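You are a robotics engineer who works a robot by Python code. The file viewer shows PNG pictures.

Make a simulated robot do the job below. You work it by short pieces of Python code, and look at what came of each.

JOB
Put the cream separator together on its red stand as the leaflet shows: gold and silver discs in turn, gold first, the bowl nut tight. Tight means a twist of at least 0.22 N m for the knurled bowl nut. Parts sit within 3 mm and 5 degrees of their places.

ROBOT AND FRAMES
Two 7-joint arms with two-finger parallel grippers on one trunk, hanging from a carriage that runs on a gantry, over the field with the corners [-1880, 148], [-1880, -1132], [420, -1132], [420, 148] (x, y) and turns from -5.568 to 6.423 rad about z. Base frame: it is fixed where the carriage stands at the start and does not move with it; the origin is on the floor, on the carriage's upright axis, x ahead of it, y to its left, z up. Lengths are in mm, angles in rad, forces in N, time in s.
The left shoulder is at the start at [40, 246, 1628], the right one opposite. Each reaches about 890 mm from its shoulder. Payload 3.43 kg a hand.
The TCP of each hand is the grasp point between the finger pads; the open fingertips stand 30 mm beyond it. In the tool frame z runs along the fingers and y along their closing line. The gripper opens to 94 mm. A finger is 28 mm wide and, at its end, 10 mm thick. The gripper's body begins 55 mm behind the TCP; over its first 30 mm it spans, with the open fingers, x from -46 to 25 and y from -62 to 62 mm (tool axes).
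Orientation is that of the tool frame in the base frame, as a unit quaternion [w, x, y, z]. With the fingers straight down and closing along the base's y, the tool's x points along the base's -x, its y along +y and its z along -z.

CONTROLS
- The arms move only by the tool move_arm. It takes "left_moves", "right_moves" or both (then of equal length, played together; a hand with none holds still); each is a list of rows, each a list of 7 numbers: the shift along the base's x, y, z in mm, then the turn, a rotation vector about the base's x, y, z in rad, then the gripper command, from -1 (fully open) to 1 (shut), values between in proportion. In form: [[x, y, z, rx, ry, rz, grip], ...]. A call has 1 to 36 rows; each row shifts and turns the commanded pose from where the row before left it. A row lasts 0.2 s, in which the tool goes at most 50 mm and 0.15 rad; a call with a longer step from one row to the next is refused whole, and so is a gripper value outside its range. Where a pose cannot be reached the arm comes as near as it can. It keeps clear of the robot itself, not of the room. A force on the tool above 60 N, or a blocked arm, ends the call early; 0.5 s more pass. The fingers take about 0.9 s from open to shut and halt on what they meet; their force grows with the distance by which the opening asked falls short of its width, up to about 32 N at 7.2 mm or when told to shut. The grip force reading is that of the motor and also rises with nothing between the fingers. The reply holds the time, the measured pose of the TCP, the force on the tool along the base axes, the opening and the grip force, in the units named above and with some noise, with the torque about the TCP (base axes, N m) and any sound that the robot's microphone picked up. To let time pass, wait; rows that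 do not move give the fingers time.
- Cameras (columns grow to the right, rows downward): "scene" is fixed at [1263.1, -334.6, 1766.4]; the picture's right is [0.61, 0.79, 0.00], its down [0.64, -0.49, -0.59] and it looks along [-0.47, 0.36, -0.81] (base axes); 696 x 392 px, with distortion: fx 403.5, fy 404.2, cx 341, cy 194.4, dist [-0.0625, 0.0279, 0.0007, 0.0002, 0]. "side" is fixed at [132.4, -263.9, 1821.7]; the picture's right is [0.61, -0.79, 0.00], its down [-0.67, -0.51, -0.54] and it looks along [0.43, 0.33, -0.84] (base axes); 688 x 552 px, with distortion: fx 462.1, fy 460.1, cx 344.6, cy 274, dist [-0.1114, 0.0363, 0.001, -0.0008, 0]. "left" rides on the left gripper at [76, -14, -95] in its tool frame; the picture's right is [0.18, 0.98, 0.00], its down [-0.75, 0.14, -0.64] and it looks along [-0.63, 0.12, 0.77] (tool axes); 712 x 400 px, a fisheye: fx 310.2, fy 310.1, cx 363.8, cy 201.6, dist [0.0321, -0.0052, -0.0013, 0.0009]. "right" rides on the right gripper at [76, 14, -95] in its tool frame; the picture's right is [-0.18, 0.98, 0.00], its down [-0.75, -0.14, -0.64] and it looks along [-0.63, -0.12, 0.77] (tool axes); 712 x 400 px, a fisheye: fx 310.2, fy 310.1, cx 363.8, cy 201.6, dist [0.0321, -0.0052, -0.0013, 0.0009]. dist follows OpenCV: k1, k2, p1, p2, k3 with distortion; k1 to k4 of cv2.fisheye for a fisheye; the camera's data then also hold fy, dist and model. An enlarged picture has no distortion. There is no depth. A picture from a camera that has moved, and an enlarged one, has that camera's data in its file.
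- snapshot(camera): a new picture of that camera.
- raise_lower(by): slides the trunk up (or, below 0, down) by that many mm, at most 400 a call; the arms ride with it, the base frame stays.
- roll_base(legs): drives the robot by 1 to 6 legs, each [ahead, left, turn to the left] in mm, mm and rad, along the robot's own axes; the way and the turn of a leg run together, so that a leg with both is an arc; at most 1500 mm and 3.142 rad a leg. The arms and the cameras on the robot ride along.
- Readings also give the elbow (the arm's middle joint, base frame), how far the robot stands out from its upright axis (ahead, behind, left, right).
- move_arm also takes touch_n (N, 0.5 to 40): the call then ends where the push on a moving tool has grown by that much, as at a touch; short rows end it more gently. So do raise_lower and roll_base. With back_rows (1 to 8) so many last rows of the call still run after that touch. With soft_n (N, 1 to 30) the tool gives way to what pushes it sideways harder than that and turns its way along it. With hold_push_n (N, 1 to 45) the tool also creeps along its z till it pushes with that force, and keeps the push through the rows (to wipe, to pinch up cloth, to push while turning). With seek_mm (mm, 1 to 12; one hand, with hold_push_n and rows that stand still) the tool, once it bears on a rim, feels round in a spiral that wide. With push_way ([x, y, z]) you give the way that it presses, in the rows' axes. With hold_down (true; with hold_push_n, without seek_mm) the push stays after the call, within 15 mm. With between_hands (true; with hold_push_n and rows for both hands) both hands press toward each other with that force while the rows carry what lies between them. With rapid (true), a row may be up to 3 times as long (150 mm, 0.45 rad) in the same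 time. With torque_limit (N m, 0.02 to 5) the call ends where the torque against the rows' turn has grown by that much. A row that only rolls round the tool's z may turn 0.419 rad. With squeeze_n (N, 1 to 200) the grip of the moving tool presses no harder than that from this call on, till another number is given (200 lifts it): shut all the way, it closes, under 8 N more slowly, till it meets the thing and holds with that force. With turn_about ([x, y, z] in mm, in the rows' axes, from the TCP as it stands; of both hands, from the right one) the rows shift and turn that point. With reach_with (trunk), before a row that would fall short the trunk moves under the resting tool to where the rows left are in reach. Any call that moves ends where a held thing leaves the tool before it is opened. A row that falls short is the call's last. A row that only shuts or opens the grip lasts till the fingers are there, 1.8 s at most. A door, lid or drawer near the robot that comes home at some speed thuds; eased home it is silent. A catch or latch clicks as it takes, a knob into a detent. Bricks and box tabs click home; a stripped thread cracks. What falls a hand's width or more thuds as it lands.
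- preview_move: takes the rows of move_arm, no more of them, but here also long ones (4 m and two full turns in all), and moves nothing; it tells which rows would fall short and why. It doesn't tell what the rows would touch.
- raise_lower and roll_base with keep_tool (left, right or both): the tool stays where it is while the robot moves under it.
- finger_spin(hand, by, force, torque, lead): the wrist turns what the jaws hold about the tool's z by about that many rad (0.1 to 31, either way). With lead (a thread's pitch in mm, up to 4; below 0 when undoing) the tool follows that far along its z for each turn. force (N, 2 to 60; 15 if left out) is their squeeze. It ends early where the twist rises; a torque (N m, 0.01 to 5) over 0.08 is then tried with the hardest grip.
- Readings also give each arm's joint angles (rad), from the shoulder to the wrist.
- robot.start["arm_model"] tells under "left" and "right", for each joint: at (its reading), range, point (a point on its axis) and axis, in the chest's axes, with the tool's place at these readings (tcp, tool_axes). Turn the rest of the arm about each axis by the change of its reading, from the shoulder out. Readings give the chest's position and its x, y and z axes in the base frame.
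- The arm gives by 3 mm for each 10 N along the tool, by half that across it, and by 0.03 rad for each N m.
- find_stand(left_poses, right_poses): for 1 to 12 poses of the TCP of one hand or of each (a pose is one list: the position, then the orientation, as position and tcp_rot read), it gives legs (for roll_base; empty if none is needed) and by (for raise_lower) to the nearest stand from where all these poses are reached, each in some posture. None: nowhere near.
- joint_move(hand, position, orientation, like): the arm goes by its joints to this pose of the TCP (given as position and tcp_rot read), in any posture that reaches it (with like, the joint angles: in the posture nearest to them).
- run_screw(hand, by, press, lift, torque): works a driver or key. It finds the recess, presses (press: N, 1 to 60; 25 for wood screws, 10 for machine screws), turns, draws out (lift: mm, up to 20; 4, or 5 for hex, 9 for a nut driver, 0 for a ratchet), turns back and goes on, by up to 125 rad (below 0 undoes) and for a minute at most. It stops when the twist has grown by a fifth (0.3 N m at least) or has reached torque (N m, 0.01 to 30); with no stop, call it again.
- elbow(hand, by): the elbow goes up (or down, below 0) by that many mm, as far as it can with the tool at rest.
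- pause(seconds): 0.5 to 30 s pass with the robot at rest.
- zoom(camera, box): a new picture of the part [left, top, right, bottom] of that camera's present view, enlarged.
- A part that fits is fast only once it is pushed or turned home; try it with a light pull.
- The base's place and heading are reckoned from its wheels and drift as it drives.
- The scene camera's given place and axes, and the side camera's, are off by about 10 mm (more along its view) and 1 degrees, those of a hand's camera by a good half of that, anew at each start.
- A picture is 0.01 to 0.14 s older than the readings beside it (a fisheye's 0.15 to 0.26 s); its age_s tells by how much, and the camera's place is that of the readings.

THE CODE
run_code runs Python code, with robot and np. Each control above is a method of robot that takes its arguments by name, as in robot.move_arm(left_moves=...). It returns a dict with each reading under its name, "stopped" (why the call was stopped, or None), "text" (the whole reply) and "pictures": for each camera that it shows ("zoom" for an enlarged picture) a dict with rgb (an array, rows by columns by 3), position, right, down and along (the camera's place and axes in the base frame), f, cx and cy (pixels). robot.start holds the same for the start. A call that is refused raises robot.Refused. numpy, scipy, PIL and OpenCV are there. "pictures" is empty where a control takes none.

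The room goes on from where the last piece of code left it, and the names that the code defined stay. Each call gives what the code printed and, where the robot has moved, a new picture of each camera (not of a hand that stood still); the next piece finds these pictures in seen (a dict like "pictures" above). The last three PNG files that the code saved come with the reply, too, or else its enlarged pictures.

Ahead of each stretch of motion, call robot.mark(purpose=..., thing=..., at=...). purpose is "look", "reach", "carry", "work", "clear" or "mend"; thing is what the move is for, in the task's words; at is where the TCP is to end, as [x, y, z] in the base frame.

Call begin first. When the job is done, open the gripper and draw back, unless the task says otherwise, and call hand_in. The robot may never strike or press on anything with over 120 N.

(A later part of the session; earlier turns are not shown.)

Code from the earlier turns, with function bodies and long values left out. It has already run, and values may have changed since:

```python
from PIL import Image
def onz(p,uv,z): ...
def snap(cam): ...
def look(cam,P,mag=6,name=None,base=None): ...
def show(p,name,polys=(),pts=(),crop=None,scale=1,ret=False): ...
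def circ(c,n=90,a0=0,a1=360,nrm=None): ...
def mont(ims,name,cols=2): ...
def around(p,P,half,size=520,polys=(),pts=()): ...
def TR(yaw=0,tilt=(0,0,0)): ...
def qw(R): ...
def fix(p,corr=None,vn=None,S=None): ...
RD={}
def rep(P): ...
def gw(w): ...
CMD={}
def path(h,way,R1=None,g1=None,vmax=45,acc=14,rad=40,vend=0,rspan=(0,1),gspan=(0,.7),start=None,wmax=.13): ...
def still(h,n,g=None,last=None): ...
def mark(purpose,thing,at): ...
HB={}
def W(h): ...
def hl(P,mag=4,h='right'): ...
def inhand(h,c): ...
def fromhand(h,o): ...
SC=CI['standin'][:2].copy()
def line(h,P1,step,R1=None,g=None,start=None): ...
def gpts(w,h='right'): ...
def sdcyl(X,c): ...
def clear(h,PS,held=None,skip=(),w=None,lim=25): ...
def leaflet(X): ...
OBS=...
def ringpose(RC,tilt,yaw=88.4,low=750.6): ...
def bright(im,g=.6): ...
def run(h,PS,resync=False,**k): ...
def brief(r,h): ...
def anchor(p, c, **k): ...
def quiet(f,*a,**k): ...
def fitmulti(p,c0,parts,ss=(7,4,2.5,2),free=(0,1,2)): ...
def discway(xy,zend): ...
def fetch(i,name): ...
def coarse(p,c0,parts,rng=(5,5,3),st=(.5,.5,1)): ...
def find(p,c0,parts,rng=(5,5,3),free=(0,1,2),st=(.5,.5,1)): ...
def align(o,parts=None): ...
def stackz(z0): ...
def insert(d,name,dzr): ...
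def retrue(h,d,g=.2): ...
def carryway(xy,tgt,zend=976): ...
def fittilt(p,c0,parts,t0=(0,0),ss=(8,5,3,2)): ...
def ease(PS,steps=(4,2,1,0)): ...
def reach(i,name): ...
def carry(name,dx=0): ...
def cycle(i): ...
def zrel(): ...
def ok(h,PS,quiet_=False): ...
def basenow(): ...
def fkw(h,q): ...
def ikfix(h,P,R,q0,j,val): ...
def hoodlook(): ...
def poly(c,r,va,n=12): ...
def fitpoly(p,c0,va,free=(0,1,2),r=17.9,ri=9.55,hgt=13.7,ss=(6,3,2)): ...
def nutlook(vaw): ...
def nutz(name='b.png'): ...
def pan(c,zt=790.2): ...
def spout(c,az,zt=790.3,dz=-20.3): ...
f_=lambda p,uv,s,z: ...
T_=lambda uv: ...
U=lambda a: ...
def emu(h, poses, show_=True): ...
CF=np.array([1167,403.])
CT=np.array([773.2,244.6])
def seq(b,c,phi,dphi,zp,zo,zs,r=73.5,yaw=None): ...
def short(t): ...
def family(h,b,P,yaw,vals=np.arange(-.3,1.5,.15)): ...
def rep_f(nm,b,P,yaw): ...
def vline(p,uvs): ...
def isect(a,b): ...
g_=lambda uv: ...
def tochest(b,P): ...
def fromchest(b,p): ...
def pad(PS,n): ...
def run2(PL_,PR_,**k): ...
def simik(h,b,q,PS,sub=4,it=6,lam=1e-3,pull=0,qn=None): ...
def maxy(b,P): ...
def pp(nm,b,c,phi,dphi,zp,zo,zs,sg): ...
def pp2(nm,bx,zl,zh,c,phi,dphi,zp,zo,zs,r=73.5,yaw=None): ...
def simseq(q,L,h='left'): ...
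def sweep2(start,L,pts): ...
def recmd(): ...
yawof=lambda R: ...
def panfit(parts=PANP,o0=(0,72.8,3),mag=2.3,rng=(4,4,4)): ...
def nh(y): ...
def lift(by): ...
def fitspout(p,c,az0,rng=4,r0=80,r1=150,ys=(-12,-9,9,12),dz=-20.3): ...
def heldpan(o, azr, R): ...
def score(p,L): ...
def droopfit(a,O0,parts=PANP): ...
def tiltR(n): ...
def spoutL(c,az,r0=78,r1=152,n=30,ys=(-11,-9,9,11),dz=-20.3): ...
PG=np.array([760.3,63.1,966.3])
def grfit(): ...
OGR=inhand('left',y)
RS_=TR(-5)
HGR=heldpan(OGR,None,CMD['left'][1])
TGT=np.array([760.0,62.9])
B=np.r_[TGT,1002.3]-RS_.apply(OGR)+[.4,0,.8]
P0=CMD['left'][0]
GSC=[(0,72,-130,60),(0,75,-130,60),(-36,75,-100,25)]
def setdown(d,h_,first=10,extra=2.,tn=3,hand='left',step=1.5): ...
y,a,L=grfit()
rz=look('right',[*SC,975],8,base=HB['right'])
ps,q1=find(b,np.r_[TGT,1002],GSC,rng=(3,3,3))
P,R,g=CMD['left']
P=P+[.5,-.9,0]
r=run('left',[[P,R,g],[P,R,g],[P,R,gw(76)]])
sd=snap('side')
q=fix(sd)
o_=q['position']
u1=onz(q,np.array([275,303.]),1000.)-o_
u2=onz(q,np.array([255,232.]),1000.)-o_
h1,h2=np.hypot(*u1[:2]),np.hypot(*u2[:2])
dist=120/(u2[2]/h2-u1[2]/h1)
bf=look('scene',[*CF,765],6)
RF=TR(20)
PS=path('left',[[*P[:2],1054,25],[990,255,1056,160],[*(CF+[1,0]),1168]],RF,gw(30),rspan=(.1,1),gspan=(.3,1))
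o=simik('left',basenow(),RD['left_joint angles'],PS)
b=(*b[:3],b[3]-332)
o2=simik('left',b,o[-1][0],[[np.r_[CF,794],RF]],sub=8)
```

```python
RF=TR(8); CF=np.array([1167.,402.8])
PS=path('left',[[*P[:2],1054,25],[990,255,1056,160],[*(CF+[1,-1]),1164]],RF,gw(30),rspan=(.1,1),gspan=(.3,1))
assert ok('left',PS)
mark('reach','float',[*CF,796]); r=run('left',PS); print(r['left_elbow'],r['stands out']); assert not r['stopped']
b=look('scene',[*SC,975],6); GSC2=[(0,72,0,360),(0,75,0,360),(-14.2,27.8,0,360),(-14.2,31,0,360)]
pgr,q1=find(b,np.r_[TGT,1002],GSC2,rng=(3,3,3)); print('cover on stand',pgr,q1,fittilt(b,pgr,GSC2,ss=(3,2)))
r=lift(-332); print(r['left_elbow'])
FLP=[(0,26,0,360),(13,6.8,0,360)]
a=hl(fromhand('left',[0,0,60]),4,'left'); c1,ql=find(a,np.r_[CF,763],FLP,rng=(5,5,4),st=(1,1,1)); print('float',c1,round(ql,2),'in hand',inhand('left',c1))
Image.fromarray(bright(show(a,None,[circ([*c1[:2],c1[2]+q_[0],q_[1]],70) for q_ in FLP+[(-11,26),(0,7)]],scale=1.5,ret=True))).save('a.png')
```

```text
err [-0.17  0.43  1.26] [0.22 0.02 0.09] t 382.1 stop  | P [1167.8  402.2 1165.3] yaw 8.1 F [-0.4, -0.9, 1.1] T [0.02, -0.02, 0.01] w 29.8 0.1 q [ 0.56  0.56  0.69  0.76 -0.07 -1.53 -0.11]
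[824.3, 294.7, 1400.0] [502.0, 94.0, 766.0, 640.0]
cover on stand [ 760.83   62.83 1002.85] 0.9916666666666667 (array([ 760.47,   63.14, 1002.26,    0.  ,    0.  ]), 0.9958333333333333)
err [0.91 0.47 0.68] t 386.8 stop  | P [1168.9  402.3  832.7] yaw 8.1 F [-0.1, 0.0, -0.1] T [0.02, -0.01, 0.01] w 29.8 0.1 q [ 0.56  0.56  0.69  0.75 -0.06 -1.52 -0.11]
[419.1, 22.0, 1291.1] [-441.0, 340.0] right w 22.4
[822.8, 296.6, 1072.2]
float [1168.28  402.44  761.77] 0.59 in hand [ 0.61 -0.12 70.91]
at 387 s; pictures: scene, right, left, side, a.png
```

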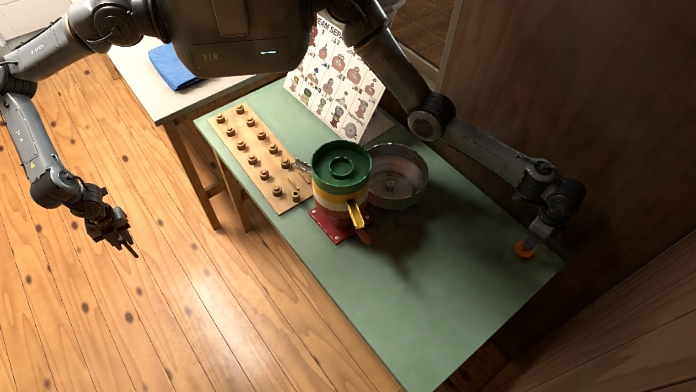

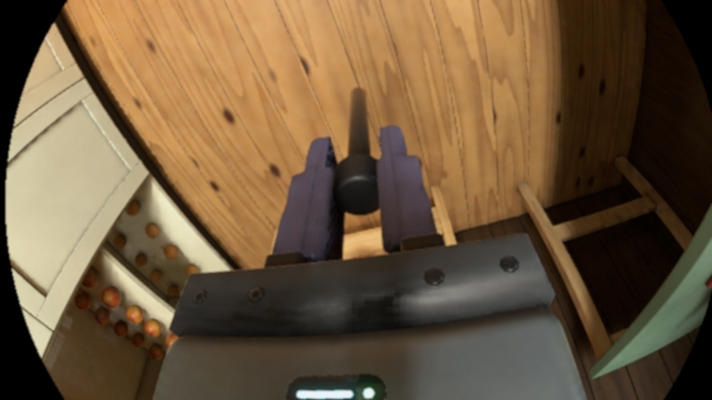

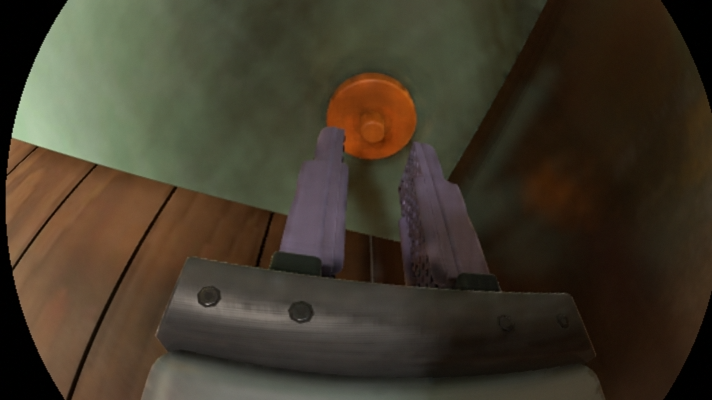

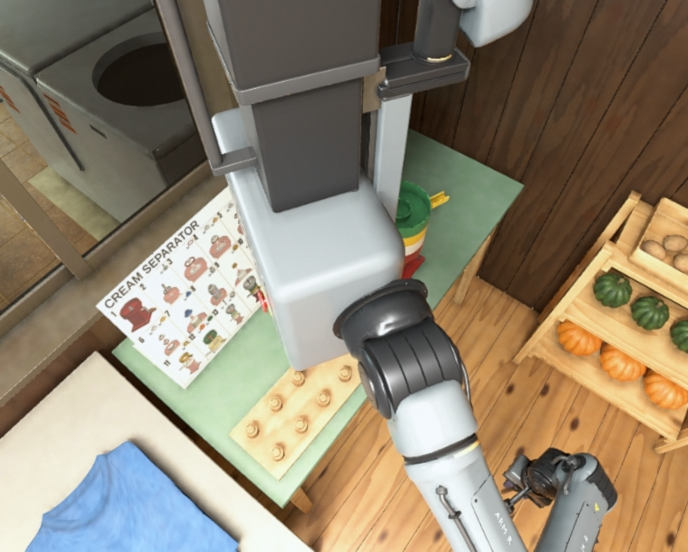

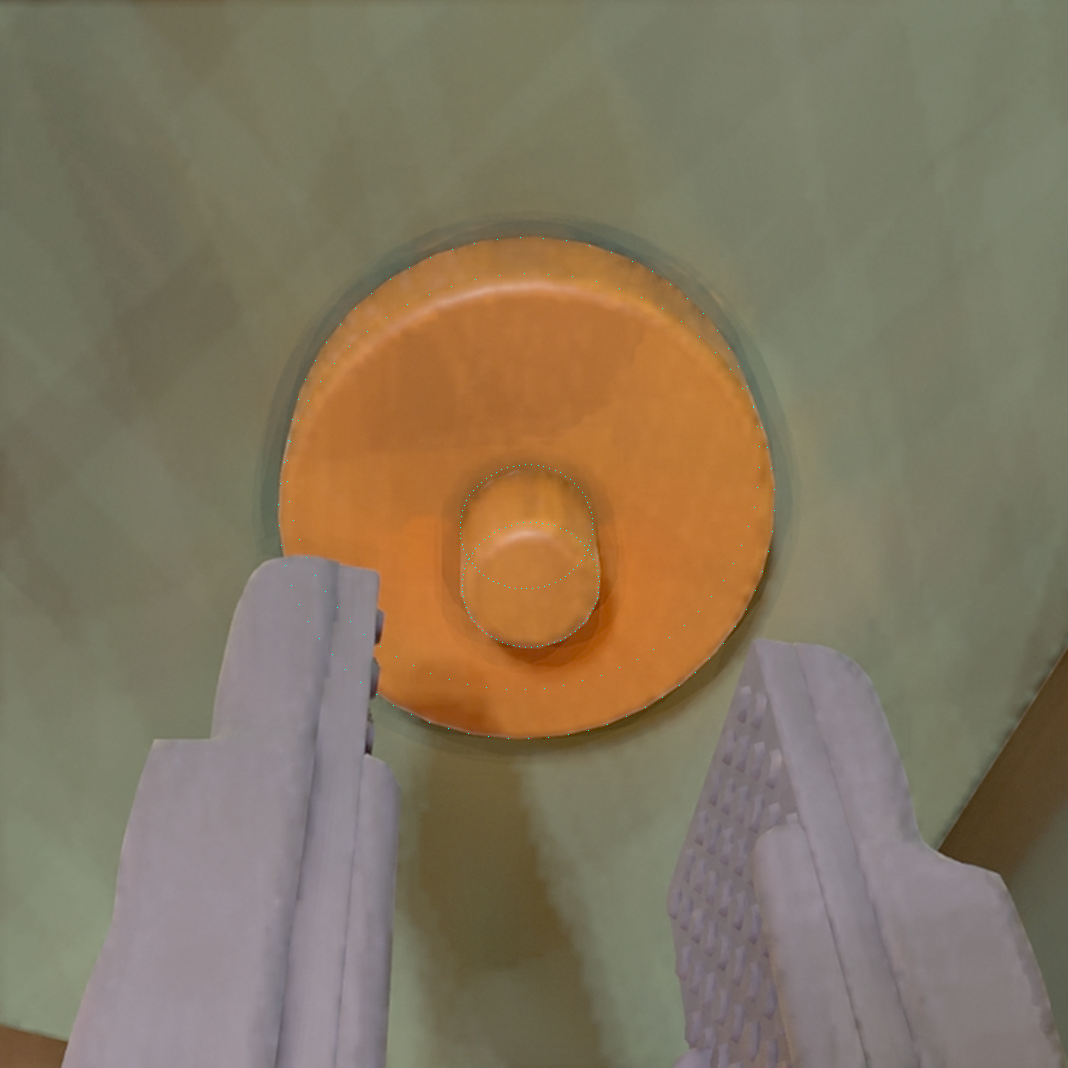

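```python
PGR=np.array([760.6,63.0,1002.5])
o=inhand('left',c1); P=CMD['left'][0]+RF.apply([o[0],o[1]+.4,37.3]); print(P)
PS=path('left',[[*P[:2],P[2]+24,8],P],RF); PS+=still('left',1,1,PS[-1]); assert ok('left',PS)
r=run('left',PS,squeeze_n=16); assert not r['stopped'] and 10<r['left_gripper_width']<16
mark('carry','float',[*SC,1014]); r=lift(332)
FLP2=[(0,26,0,360),(-11,26,130,250)]
a=hl(fromhand('left',[0,0,30]),4,'left'); c1,ql=find(a,fromhand('left',[0,0,33.5]),FLP2,rng=(3,3,3),st=(.5,.5,1)); OF=inhand('left',c1); print('float',c1,round(ql,2),'in hand',OF)
Image.fromarray(bright(show(a,None,[circ([*c1[:2],c1[2]+q_[0],q_[1]],70) for q_ in FLP2],scale=1.5,ret=True))).save('a.png')
```

```text
[1167.36  401.99  794.7 ]
err [1.3  0.78 1.48] [0.38 0.07 0.08] t 389.2 stop  | P [1168.7  402.8  796.2] yaw 8.1 F [-0.7, 0.0, 2.7] T [0.05, 0.04, 0.0] w 12.8 16.4 q [ 0.6   0.58  0.66  0.58 -0.06 -1.4  -0.11]
err [0.68 0.1  0.89] t 393.6 stop  | P [1168.   402.1 1127.6] yaw 8.1 F [0.3, -0.9, 0.4] T [-0.02, 0.03, -0.03] w 12.8 16.4 q [ 0.6   0.58  0.66  0.59 -0.07 -1.4  -0.1 ]
[420.7, 23.1, 1620.0] [-773.0, 8.0] right w 22.4
float [1168.01  401.91 1094.1 ] 0.65 in hand [ 0.07 -0.35 33.49]
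at 394 s; pictures: scene, right, left, side, a.png
```

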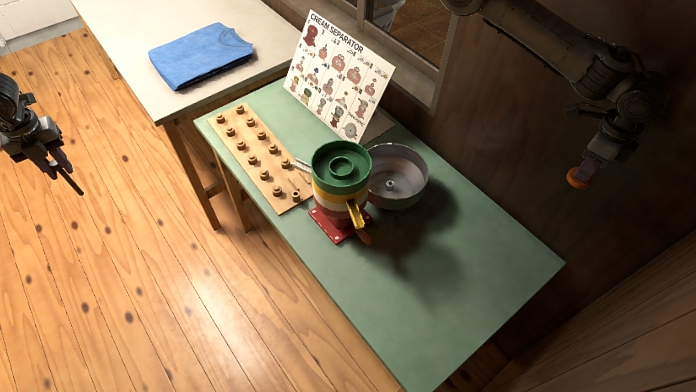

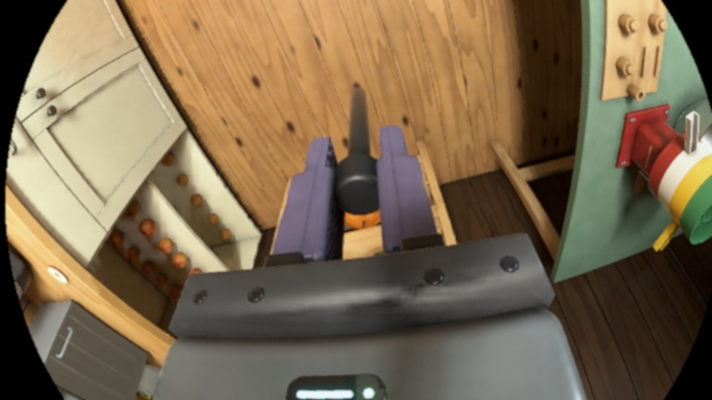

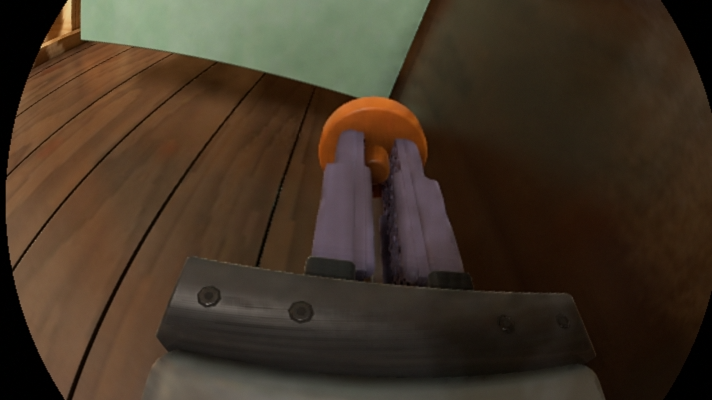

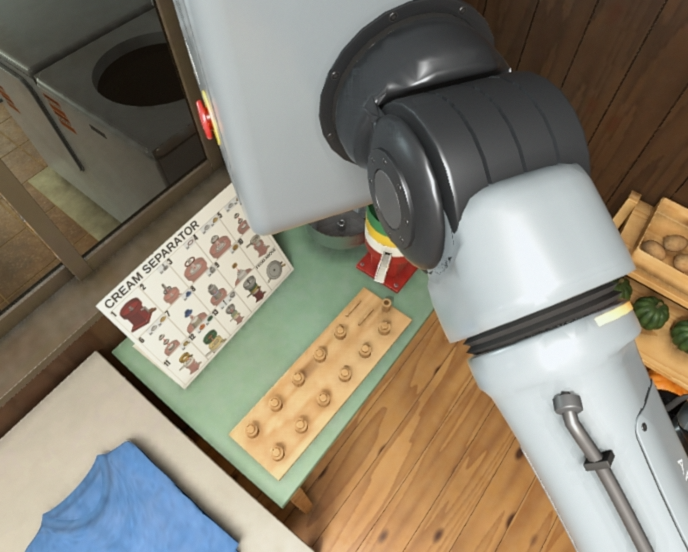

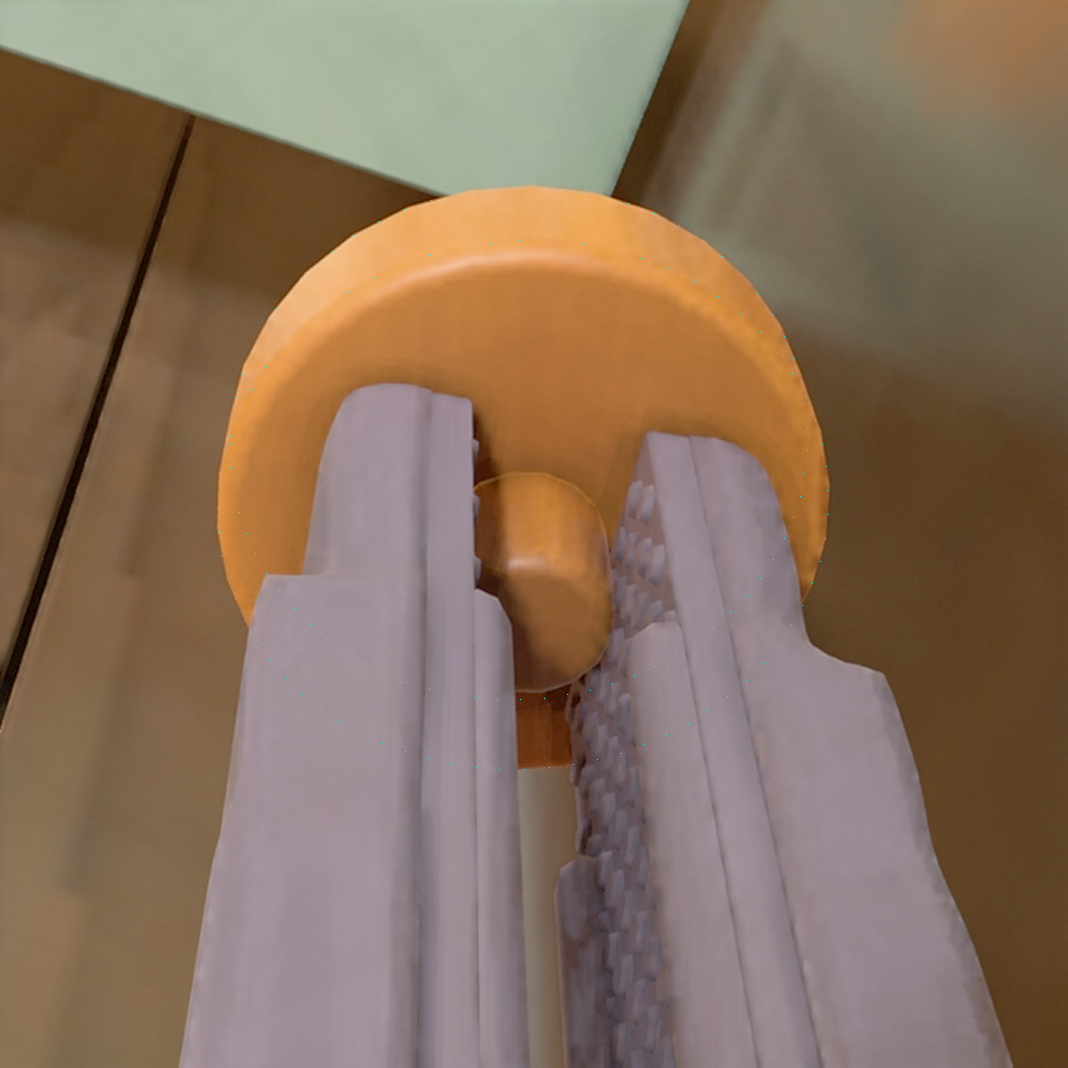

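```python
HF=np.vstack([circ([*OF[:2],OF[2]+dz,26],40) for dz in(0,11)]); OBS['greenring']=(*SC,966,989,31,27.8)
RS_=TR(-5); B=np.r_[PGR[:2]+[.2,.3],1040.]
PS=ease(path('left',[[1010,270,1062,140],[*B[:2],1062,22],[*B[:2],B[2]+3]],RS_,vend=5,rspan=(0,.8)),(2,1,0,0)); print(len(PS),PS[-1][0])
clear('left',PS,held=HF,w=13)
o=simik('left',basenow(),RD['left_joint angles'],PS); print([x[1].round().tolist() for x in o[::3]],o[-1][0],min(x[0][5] for x in o))
assert ok('left',PS) and max(x[1][1] for x in o)<340 and min(x[0][5] for x in o)>-1.7
r=run('left',PS); print(r['left_elbow'])
def flrel():
    a=hl(fromhand('left',[0,0,40]),2,'left'); GP=[(0,72,80,270),(0,75,80,270),(-14.2,27.8,115,235),(-14.2,31,110,240),(-32,72,60,300)]
    g1,qg=find(a,PGR+[0,0,1],GP,rng=(3,3,3),st=(1,1,1)); c,qf=fitmulti(a,fromhand('left',OF),FLP2,ss=(4,3,2)); print('cover',g1,round(qg,2),'float',c,round(qf,2),'rel',c-g1,'in hand',inhand('left',c))
    return a,g1,c,[circ([*g1[:2],g1[2]+q_[0],q_[1]],90) for q_ in GP]+[circ([*c[:2],c[2]+q_[0],q_[1]],60) for q_ in FLP2]
a,g1,c,L=flrel(); Image.fromarray(bright(show(a,None,L,scale=1.5,ret=True))).save('a.png')
b=look('scene',[*SC,990],6); fs,q1=find(b,c-[0,0,1],[(0,26,-130,50),(-11,26,-110,30)],rng=(3,3,0),free=(0,1)); print('scene float',fs,q1)
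Image.fromarray(bright(around(b,[*SC,995],50,900,[circ([*fs,26],60),circ([*PGR[:2],988.3,27.8],60)]))).save('b.png')
```

```text
20 [ 760.8   63.3 1040. ]
clearance {('body', 'wall'): (24.3, 0), ('held', 'greenon'): (14.5, 11), ('held', 'greenring'): (6.6, 19), ('fingers', 'greenring'): (21.6, 19), ('held', 'greenfl'): (24.9, 17)}
[[823.0, 294.0, 1394.0], [739.0, 254.0, 1321.0], [634.0, 219.0, 1284.0], [536.0, 219.0, 1283.0], [484.0, 269.0, 1299.0], [488.0, 291.0, 1302.0], [488.0, 290.0, 1302.0]] [-0.45  0.07 -0.16  1.91  0.11 -1.46  0.52] -1.5906816291623764
err [-0.37  0.19  0.3 ] [-0.    0.22  0.28] t 397.7 stop  | P [ 760.4   63.5 1040.3] yaw -4.7 F [0.8, 0.3, -0.1] T [0.0, -0.02, 0.01] w 12.8 16.1 q [-0.45  0.06 -0.15  1.91  0.12 -1.46  0.5 ]
[486.2, 286.3, 1302.0]
cover [ 760.22   62.72 1003.74] 0.86 float [ 760.13   63.01 1006.91] 0.73 rel [-0.09  0.29  3.17] in hand [ 0.12 -0.49 33.39]
scene float [ 759.79   63.83 1005.91] 0.6833333333333333
crop scene (227, 69, 465, 307) 3.78
at 398 s; pictures: scene, left, side, a.png, b.png
```

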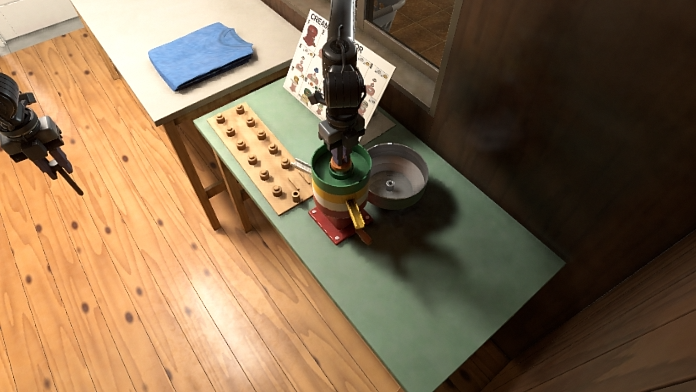

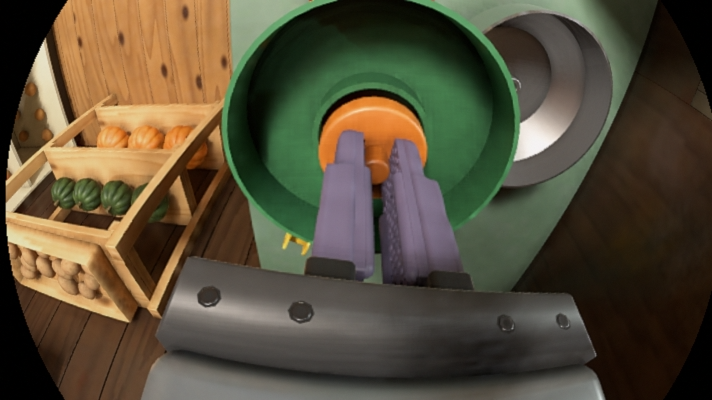

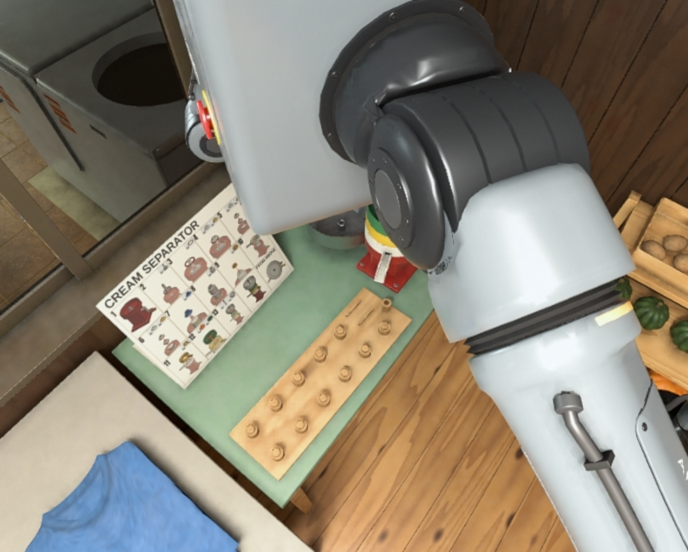

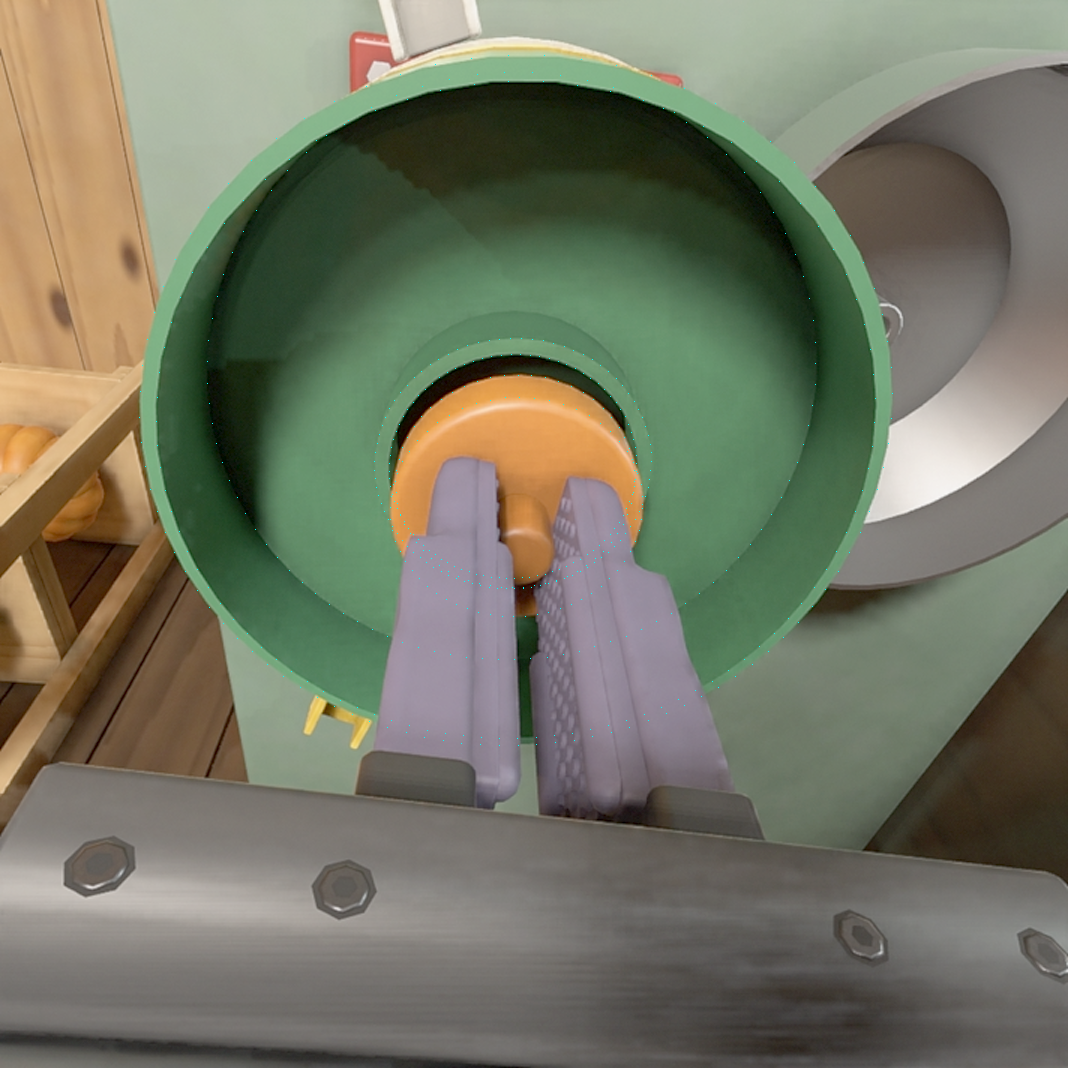

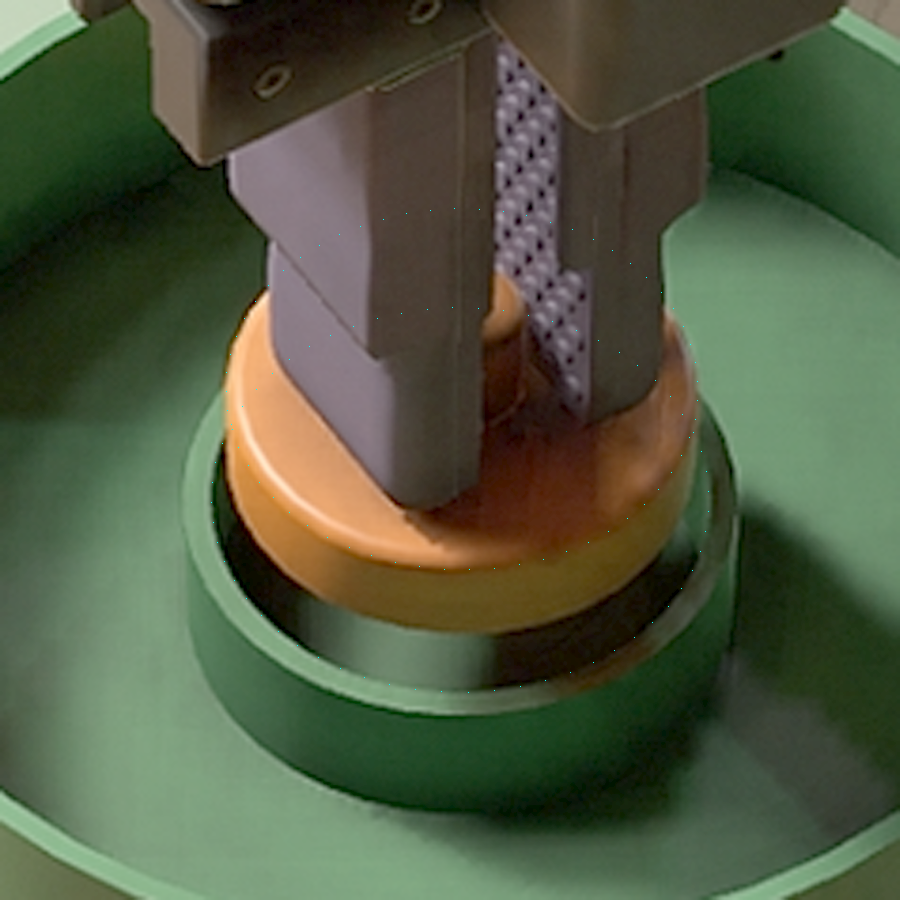

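```python
r=setdown([0.1,.35],24.2,first=17)
a,g1,c,L=flrel(); Image.fromarray(bright(show(a,None,L,scale=1.5,ret=True))).save('a.png')
bt=look('scene',[*CT,800],5)
ct,q1=find(bt,np.r_[CT,849.3],[(0,104.8,-60,170),(0,102,-60,170)],rng=(3,3,0),free=(0,1)); print('tank',ct,q1)
NZ=[circ([*ct[:2],784,11],40),circ([*ct[:2],784,6.1],30),circ([*ct[:2],759,11],40),circ([*ct[:2],759,72],90),circ([*ct[:2],800,102],90),circ([*ct[:2],800,105],90)]
Image.fromarray(bright(show(bt,None,NZ,scale=2,ret=True))).save('b.png')
```

```text
err [1.81 1.03 3.16] [0.04 0.18 0.14] t 400.3 stop stopped in row 10 (left hand): the force on the tool changed by as much as was asked; the commanded pose now l | P [ 762.5   64.  1017. ] yaw -4.9 F [0.3, -0.6, 0.2] T [0.01, -0.02, 0.01] w 12.8 15.8 q [-0.44  0.04 -0.14  1.83  0.11 -1.4   0.49]
went down 23.3 of 24.2
cover [ 761.76   62.64 1003.48] 0.85 float [762.32  63.56 983.12] 0.35 rel [  0.56   0.91 -20.36] in hand [ 0.04 -0.45 33.84]
tank [772.92 244.4  849.3 ] 0.95
at 400 s; pictures: scene, left, side, a.png, b.png
```

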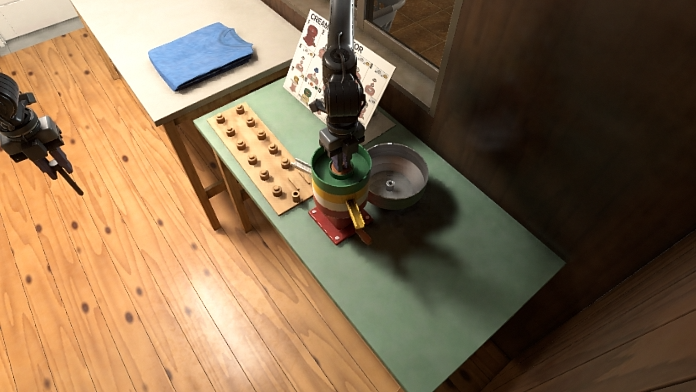

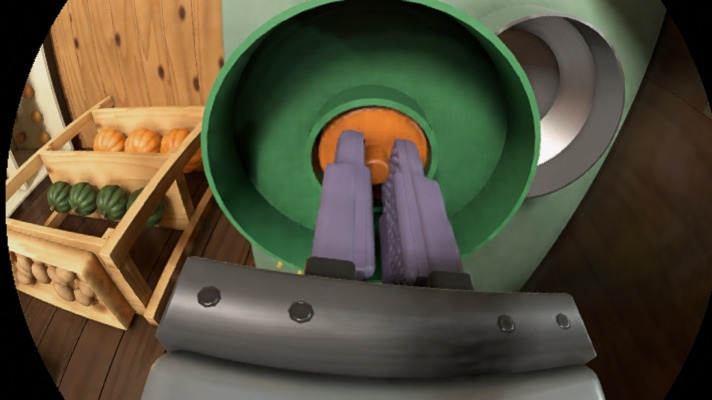

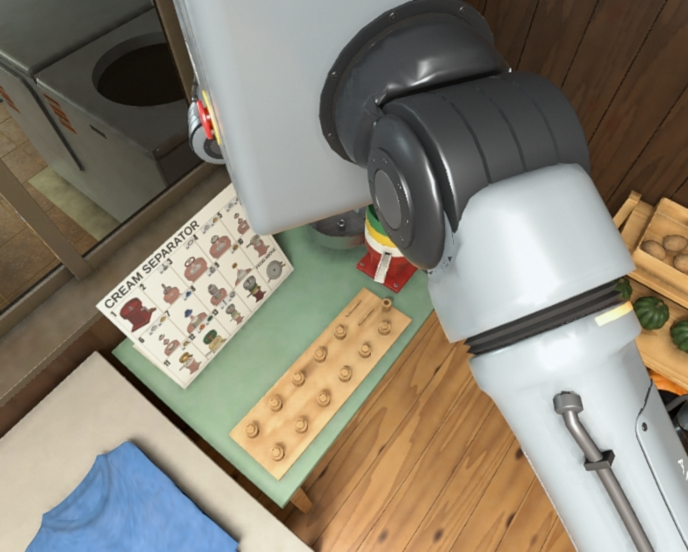

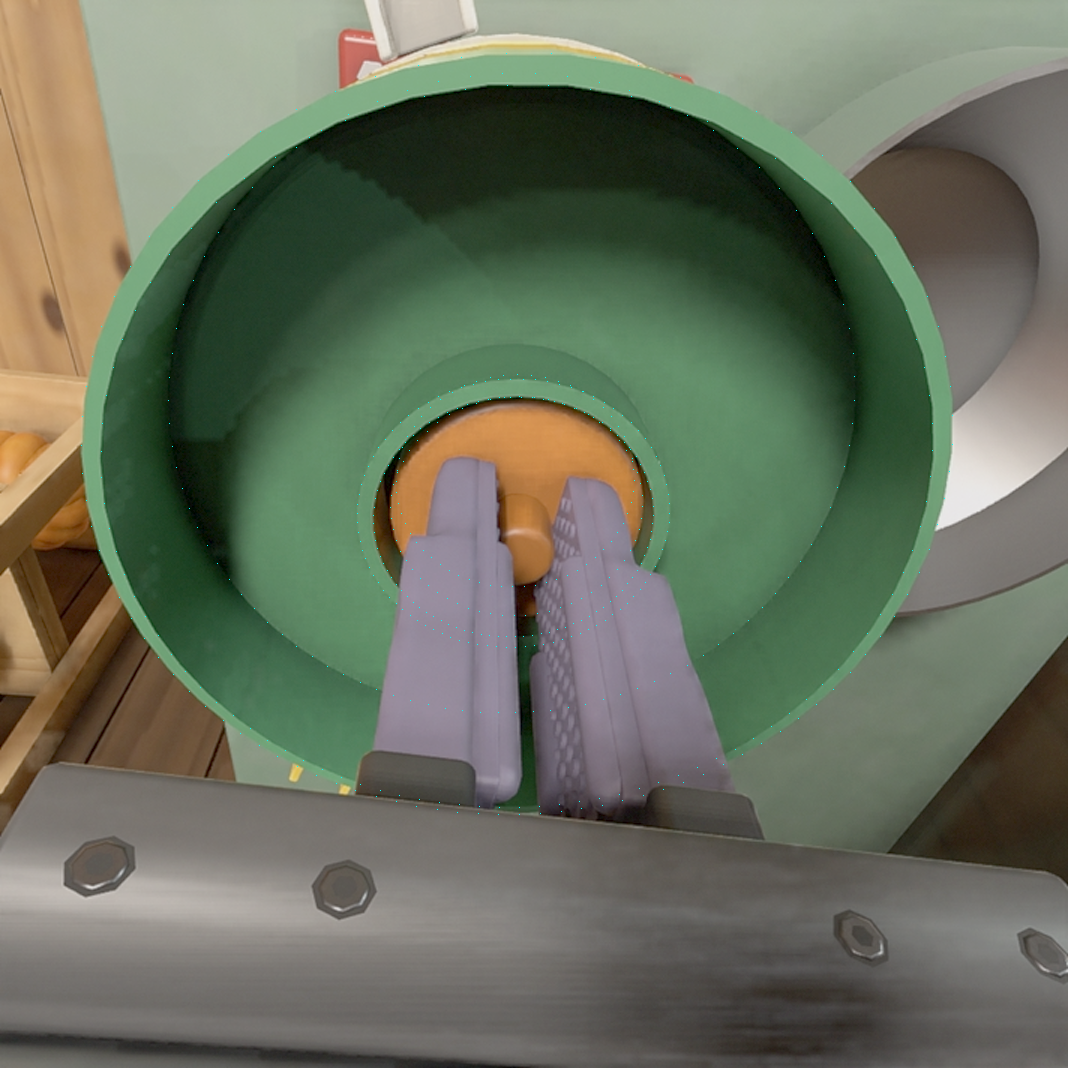

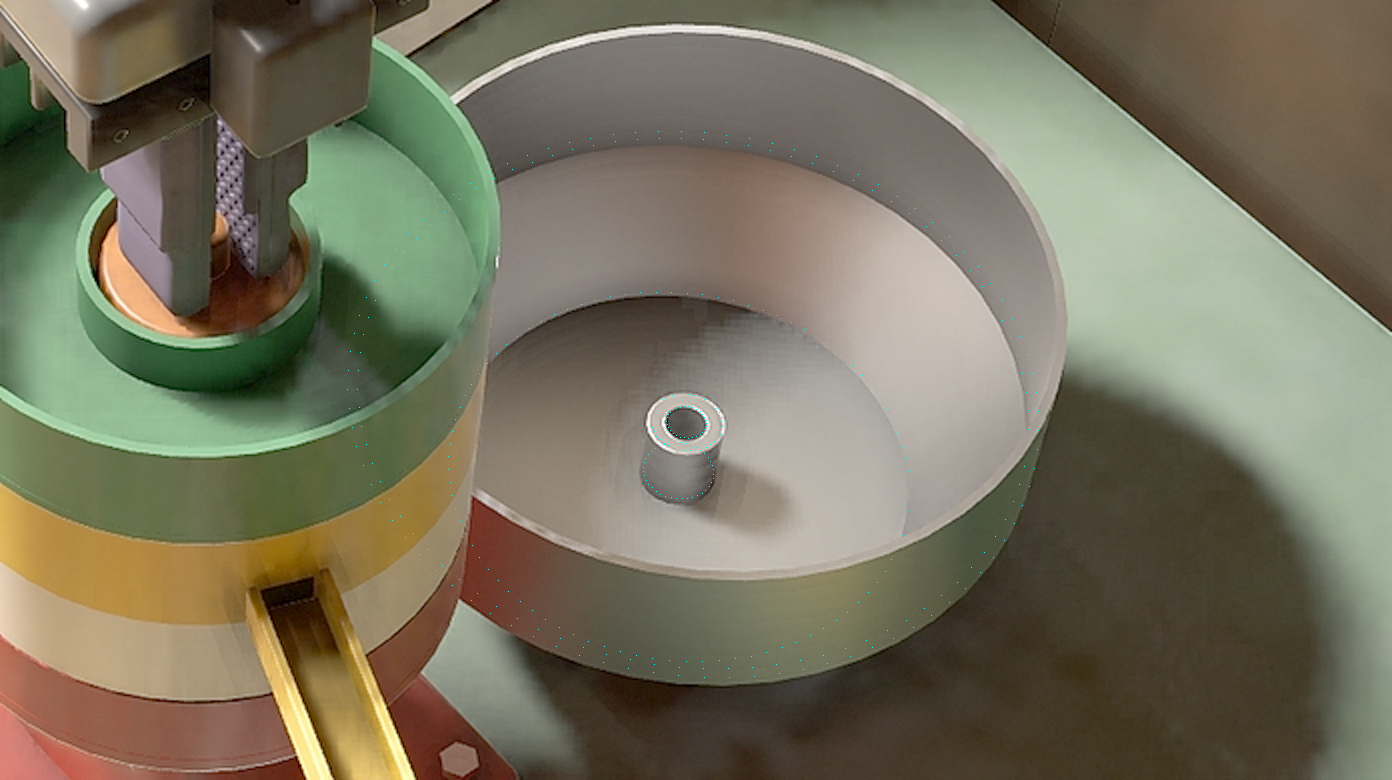

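```python
P,R,g=CMD['left']; P=P+[-.5,-.6,0]
mark('clear','float',[*P[:2],1048]); r=run('left',[[P,R,g],[P,R,gw(21)]])
CT=np.array([772.9,244.4]); OBS['tank']=(*CT,797,849.4,105,102); OBS['nozzle']=(*CT,750,784,11.6); OBS['tankfloor']=(*CT,750,758.6,75); OBS['floatknob']=(*PGR[:2],970,996,7)
RT_=TR(0)
PS=ease(path('left',[[*P[:2],1056,28],[CT[0]+.5,CT[1],1050,95],[CT[0]+.5,CT[1],840]],RT_,gw(42),vend=7,rspan=(.1,.6),gspan=(.2,1)),(4,2,1,0)); print(len(PS),PS[-1][0])
clear('left',PS+line('left',[*CT,792],10,start=PS[-1]),lim=30)
o=simik('left',basenow(),RD['left_joint angles'],PS); print([(x[1].round().tolist(),round(float(x[0][1]),2)) for x in o[::2]],o[-1][0],min(x[0][5] for x in o))
print(ok('left',PS+line('left',[*CT,792],25,start=PS[-1])))
```

```text
err [0.02 0.21 0.94] [-0.05  0.17  0.25] t 401.1 stop  | P [ 760.2   62.6 1017.6] yaw -4.8 F [-0.3, 0.0, 0.6] T [0.02, -0.01, 0.02] w 20.9 0.0 q [-0.44  0.04 -0.15  1.83  0.12 -1.4   0.49]
17 [773.4 244.4 833. ]
clearance {('fingers', 'tube'): (29.3, 0), ('fingers', 'nuton'): (26.8, 0), ('fingers', 'greenring'): (2.3, 0), ('fingers', 'greenfl'): (18.7, 0), ('fingers', 'floatknob'): (2.9, 0), ('fingers', 'greenon'): (17.5, 5), ('fingers', 'nozzle'): (9.4, 19), ('fingers', 'tankfloor'): (3.4, 21), ('fingers', 'table'): (12.4, 21)}
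[([489.0, 286.0, 1301.0], 0.06), ([475.0, 293.0, 1307.0], 0.05), ([432.0, 267.0, 1319.0], -0.11), ([423.0, 216.0, 1319.0], -0.28), ([449.0, 217.0, 1307.0], -0.24), ([490.0, 226.0, 1293.0], -0.16), ([518.0, 229.0, 1286.0], -0.11), ([523.0, 229.0, 1285.0], -0.1), ([524.0, 229.0, 1285.0], -0.1)] [-0.25 -0.1   0.57  1.11 -0.08 -0.85  0.03] -1.4835175654027066
True
at 401 s; pictures: scene, left, side
```

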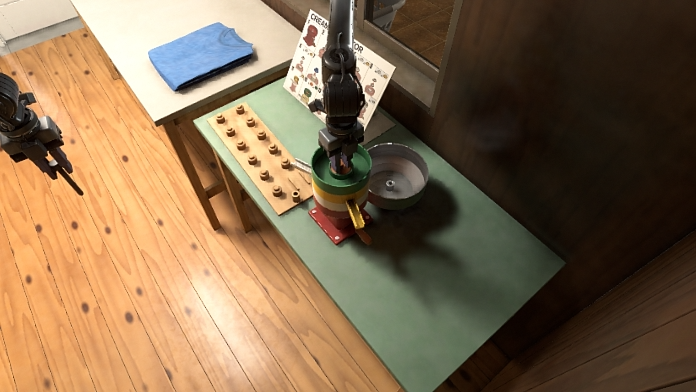

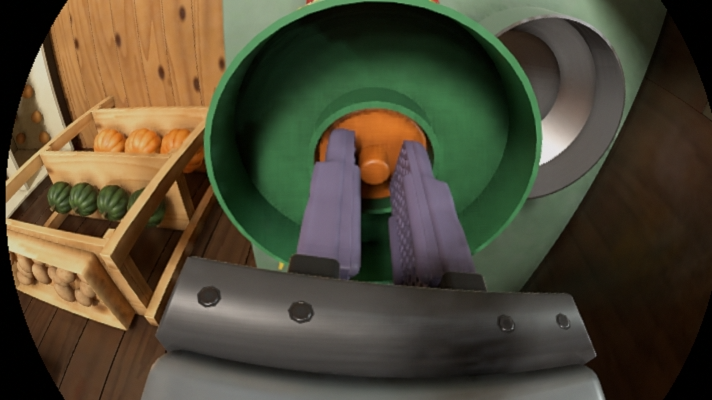

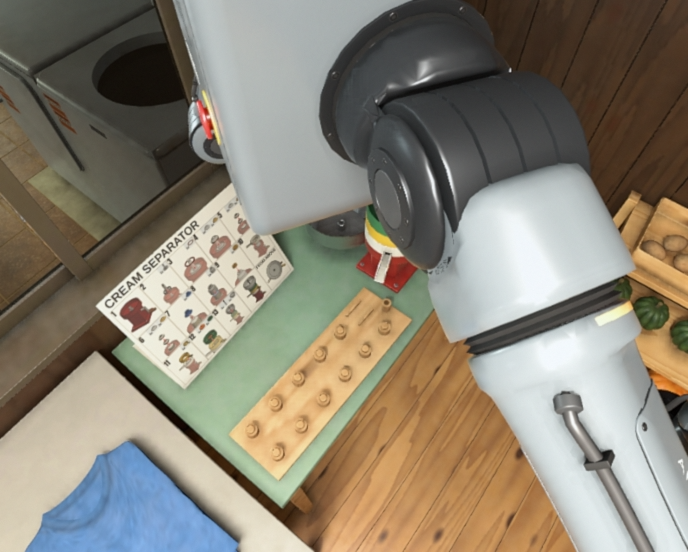

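```python
PS=ease(path('left',[[*P[:2],1056,28],[CT[0]+14,CT[1],1046,95],[CT[0]+.5,CT[1],865,20],[CT[0]+.5,CT[1],840]],RT_,gw(42),vend=7,rspan=(.1,.6),gspan=(.2,1)),(4,2,1,0))
clear('left',PS,lim=20); assert ok('left',PS)
mark('reach','tank',[*CT,793]); r=run('left',PS); print(r['left_elbow']); assert not r['stopped']
NZP=[(0,11.3,0,360),(0,6.1,0,360)]
a=hl(fromhand('left',[0,0,55]),4,'left'); c1,ql=find(a,np.r_[CT,786],NZP,rng=(4,4,4),st=(.5,.5,1)); print('nozzle',c1,round(ql,2),'in hand',inhand('left',c1))
a2=hl(fromhand('left',[0,0,55]),2,'left'); c2,q2=find(a2,np.r_[CT,786],NZP+[(-25.5,72,60,300)],rng=(4,4,4),st=(1,1,1)); print('with floor',c2,round(q2,2),'in hand',inhand('left',c2))
mont([bright(show(a,None,[circ([*c1[:2],c1[2]+q_[0],q_[1]],50) for q_ in NZP+[(-25.5,11.5)]],scale=1.3,ret=True)),bright(show(a2,None,[circ([*c2[:2],c2[2]+q_[0],q_[1]],90) for q_ in NZP+[(-25.5,72)]],scale=1.3,ret=True))],'a.png')
```

```text
clearance {('fingers', 'greenring'): (2.3, 0), ('fingers', 'greenfl'): (18.7, 0), ('fingers', 'floatknob'): (2.9, 0), ('fingers', 'greenon'): (15.2, 5)}
err [1.59 0.93 1.81] [-0.09 -0.1  -0.09] t 405.2 stop  | P [775.  245.3 834.8] yaw -0.1 F [-0.3, 0.9, 0.3] T [-0.04, 0.0, 0.02] w 41.6 0.1 q [-0.3   0.04  0.37  1.1  -0.21 -0.82  0.34]
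[531.1, 272.0, 1287.3]
nozzle [770.35 243.02 793.81] 0.84 in hand [ 4.71 -2.26 41.  ]
with floor [774.88 244.21 785.65] 0.64 in hand [ 0.2  -1.05 49.16]
at 405 s; pictures: scene, left, side, a.png
```

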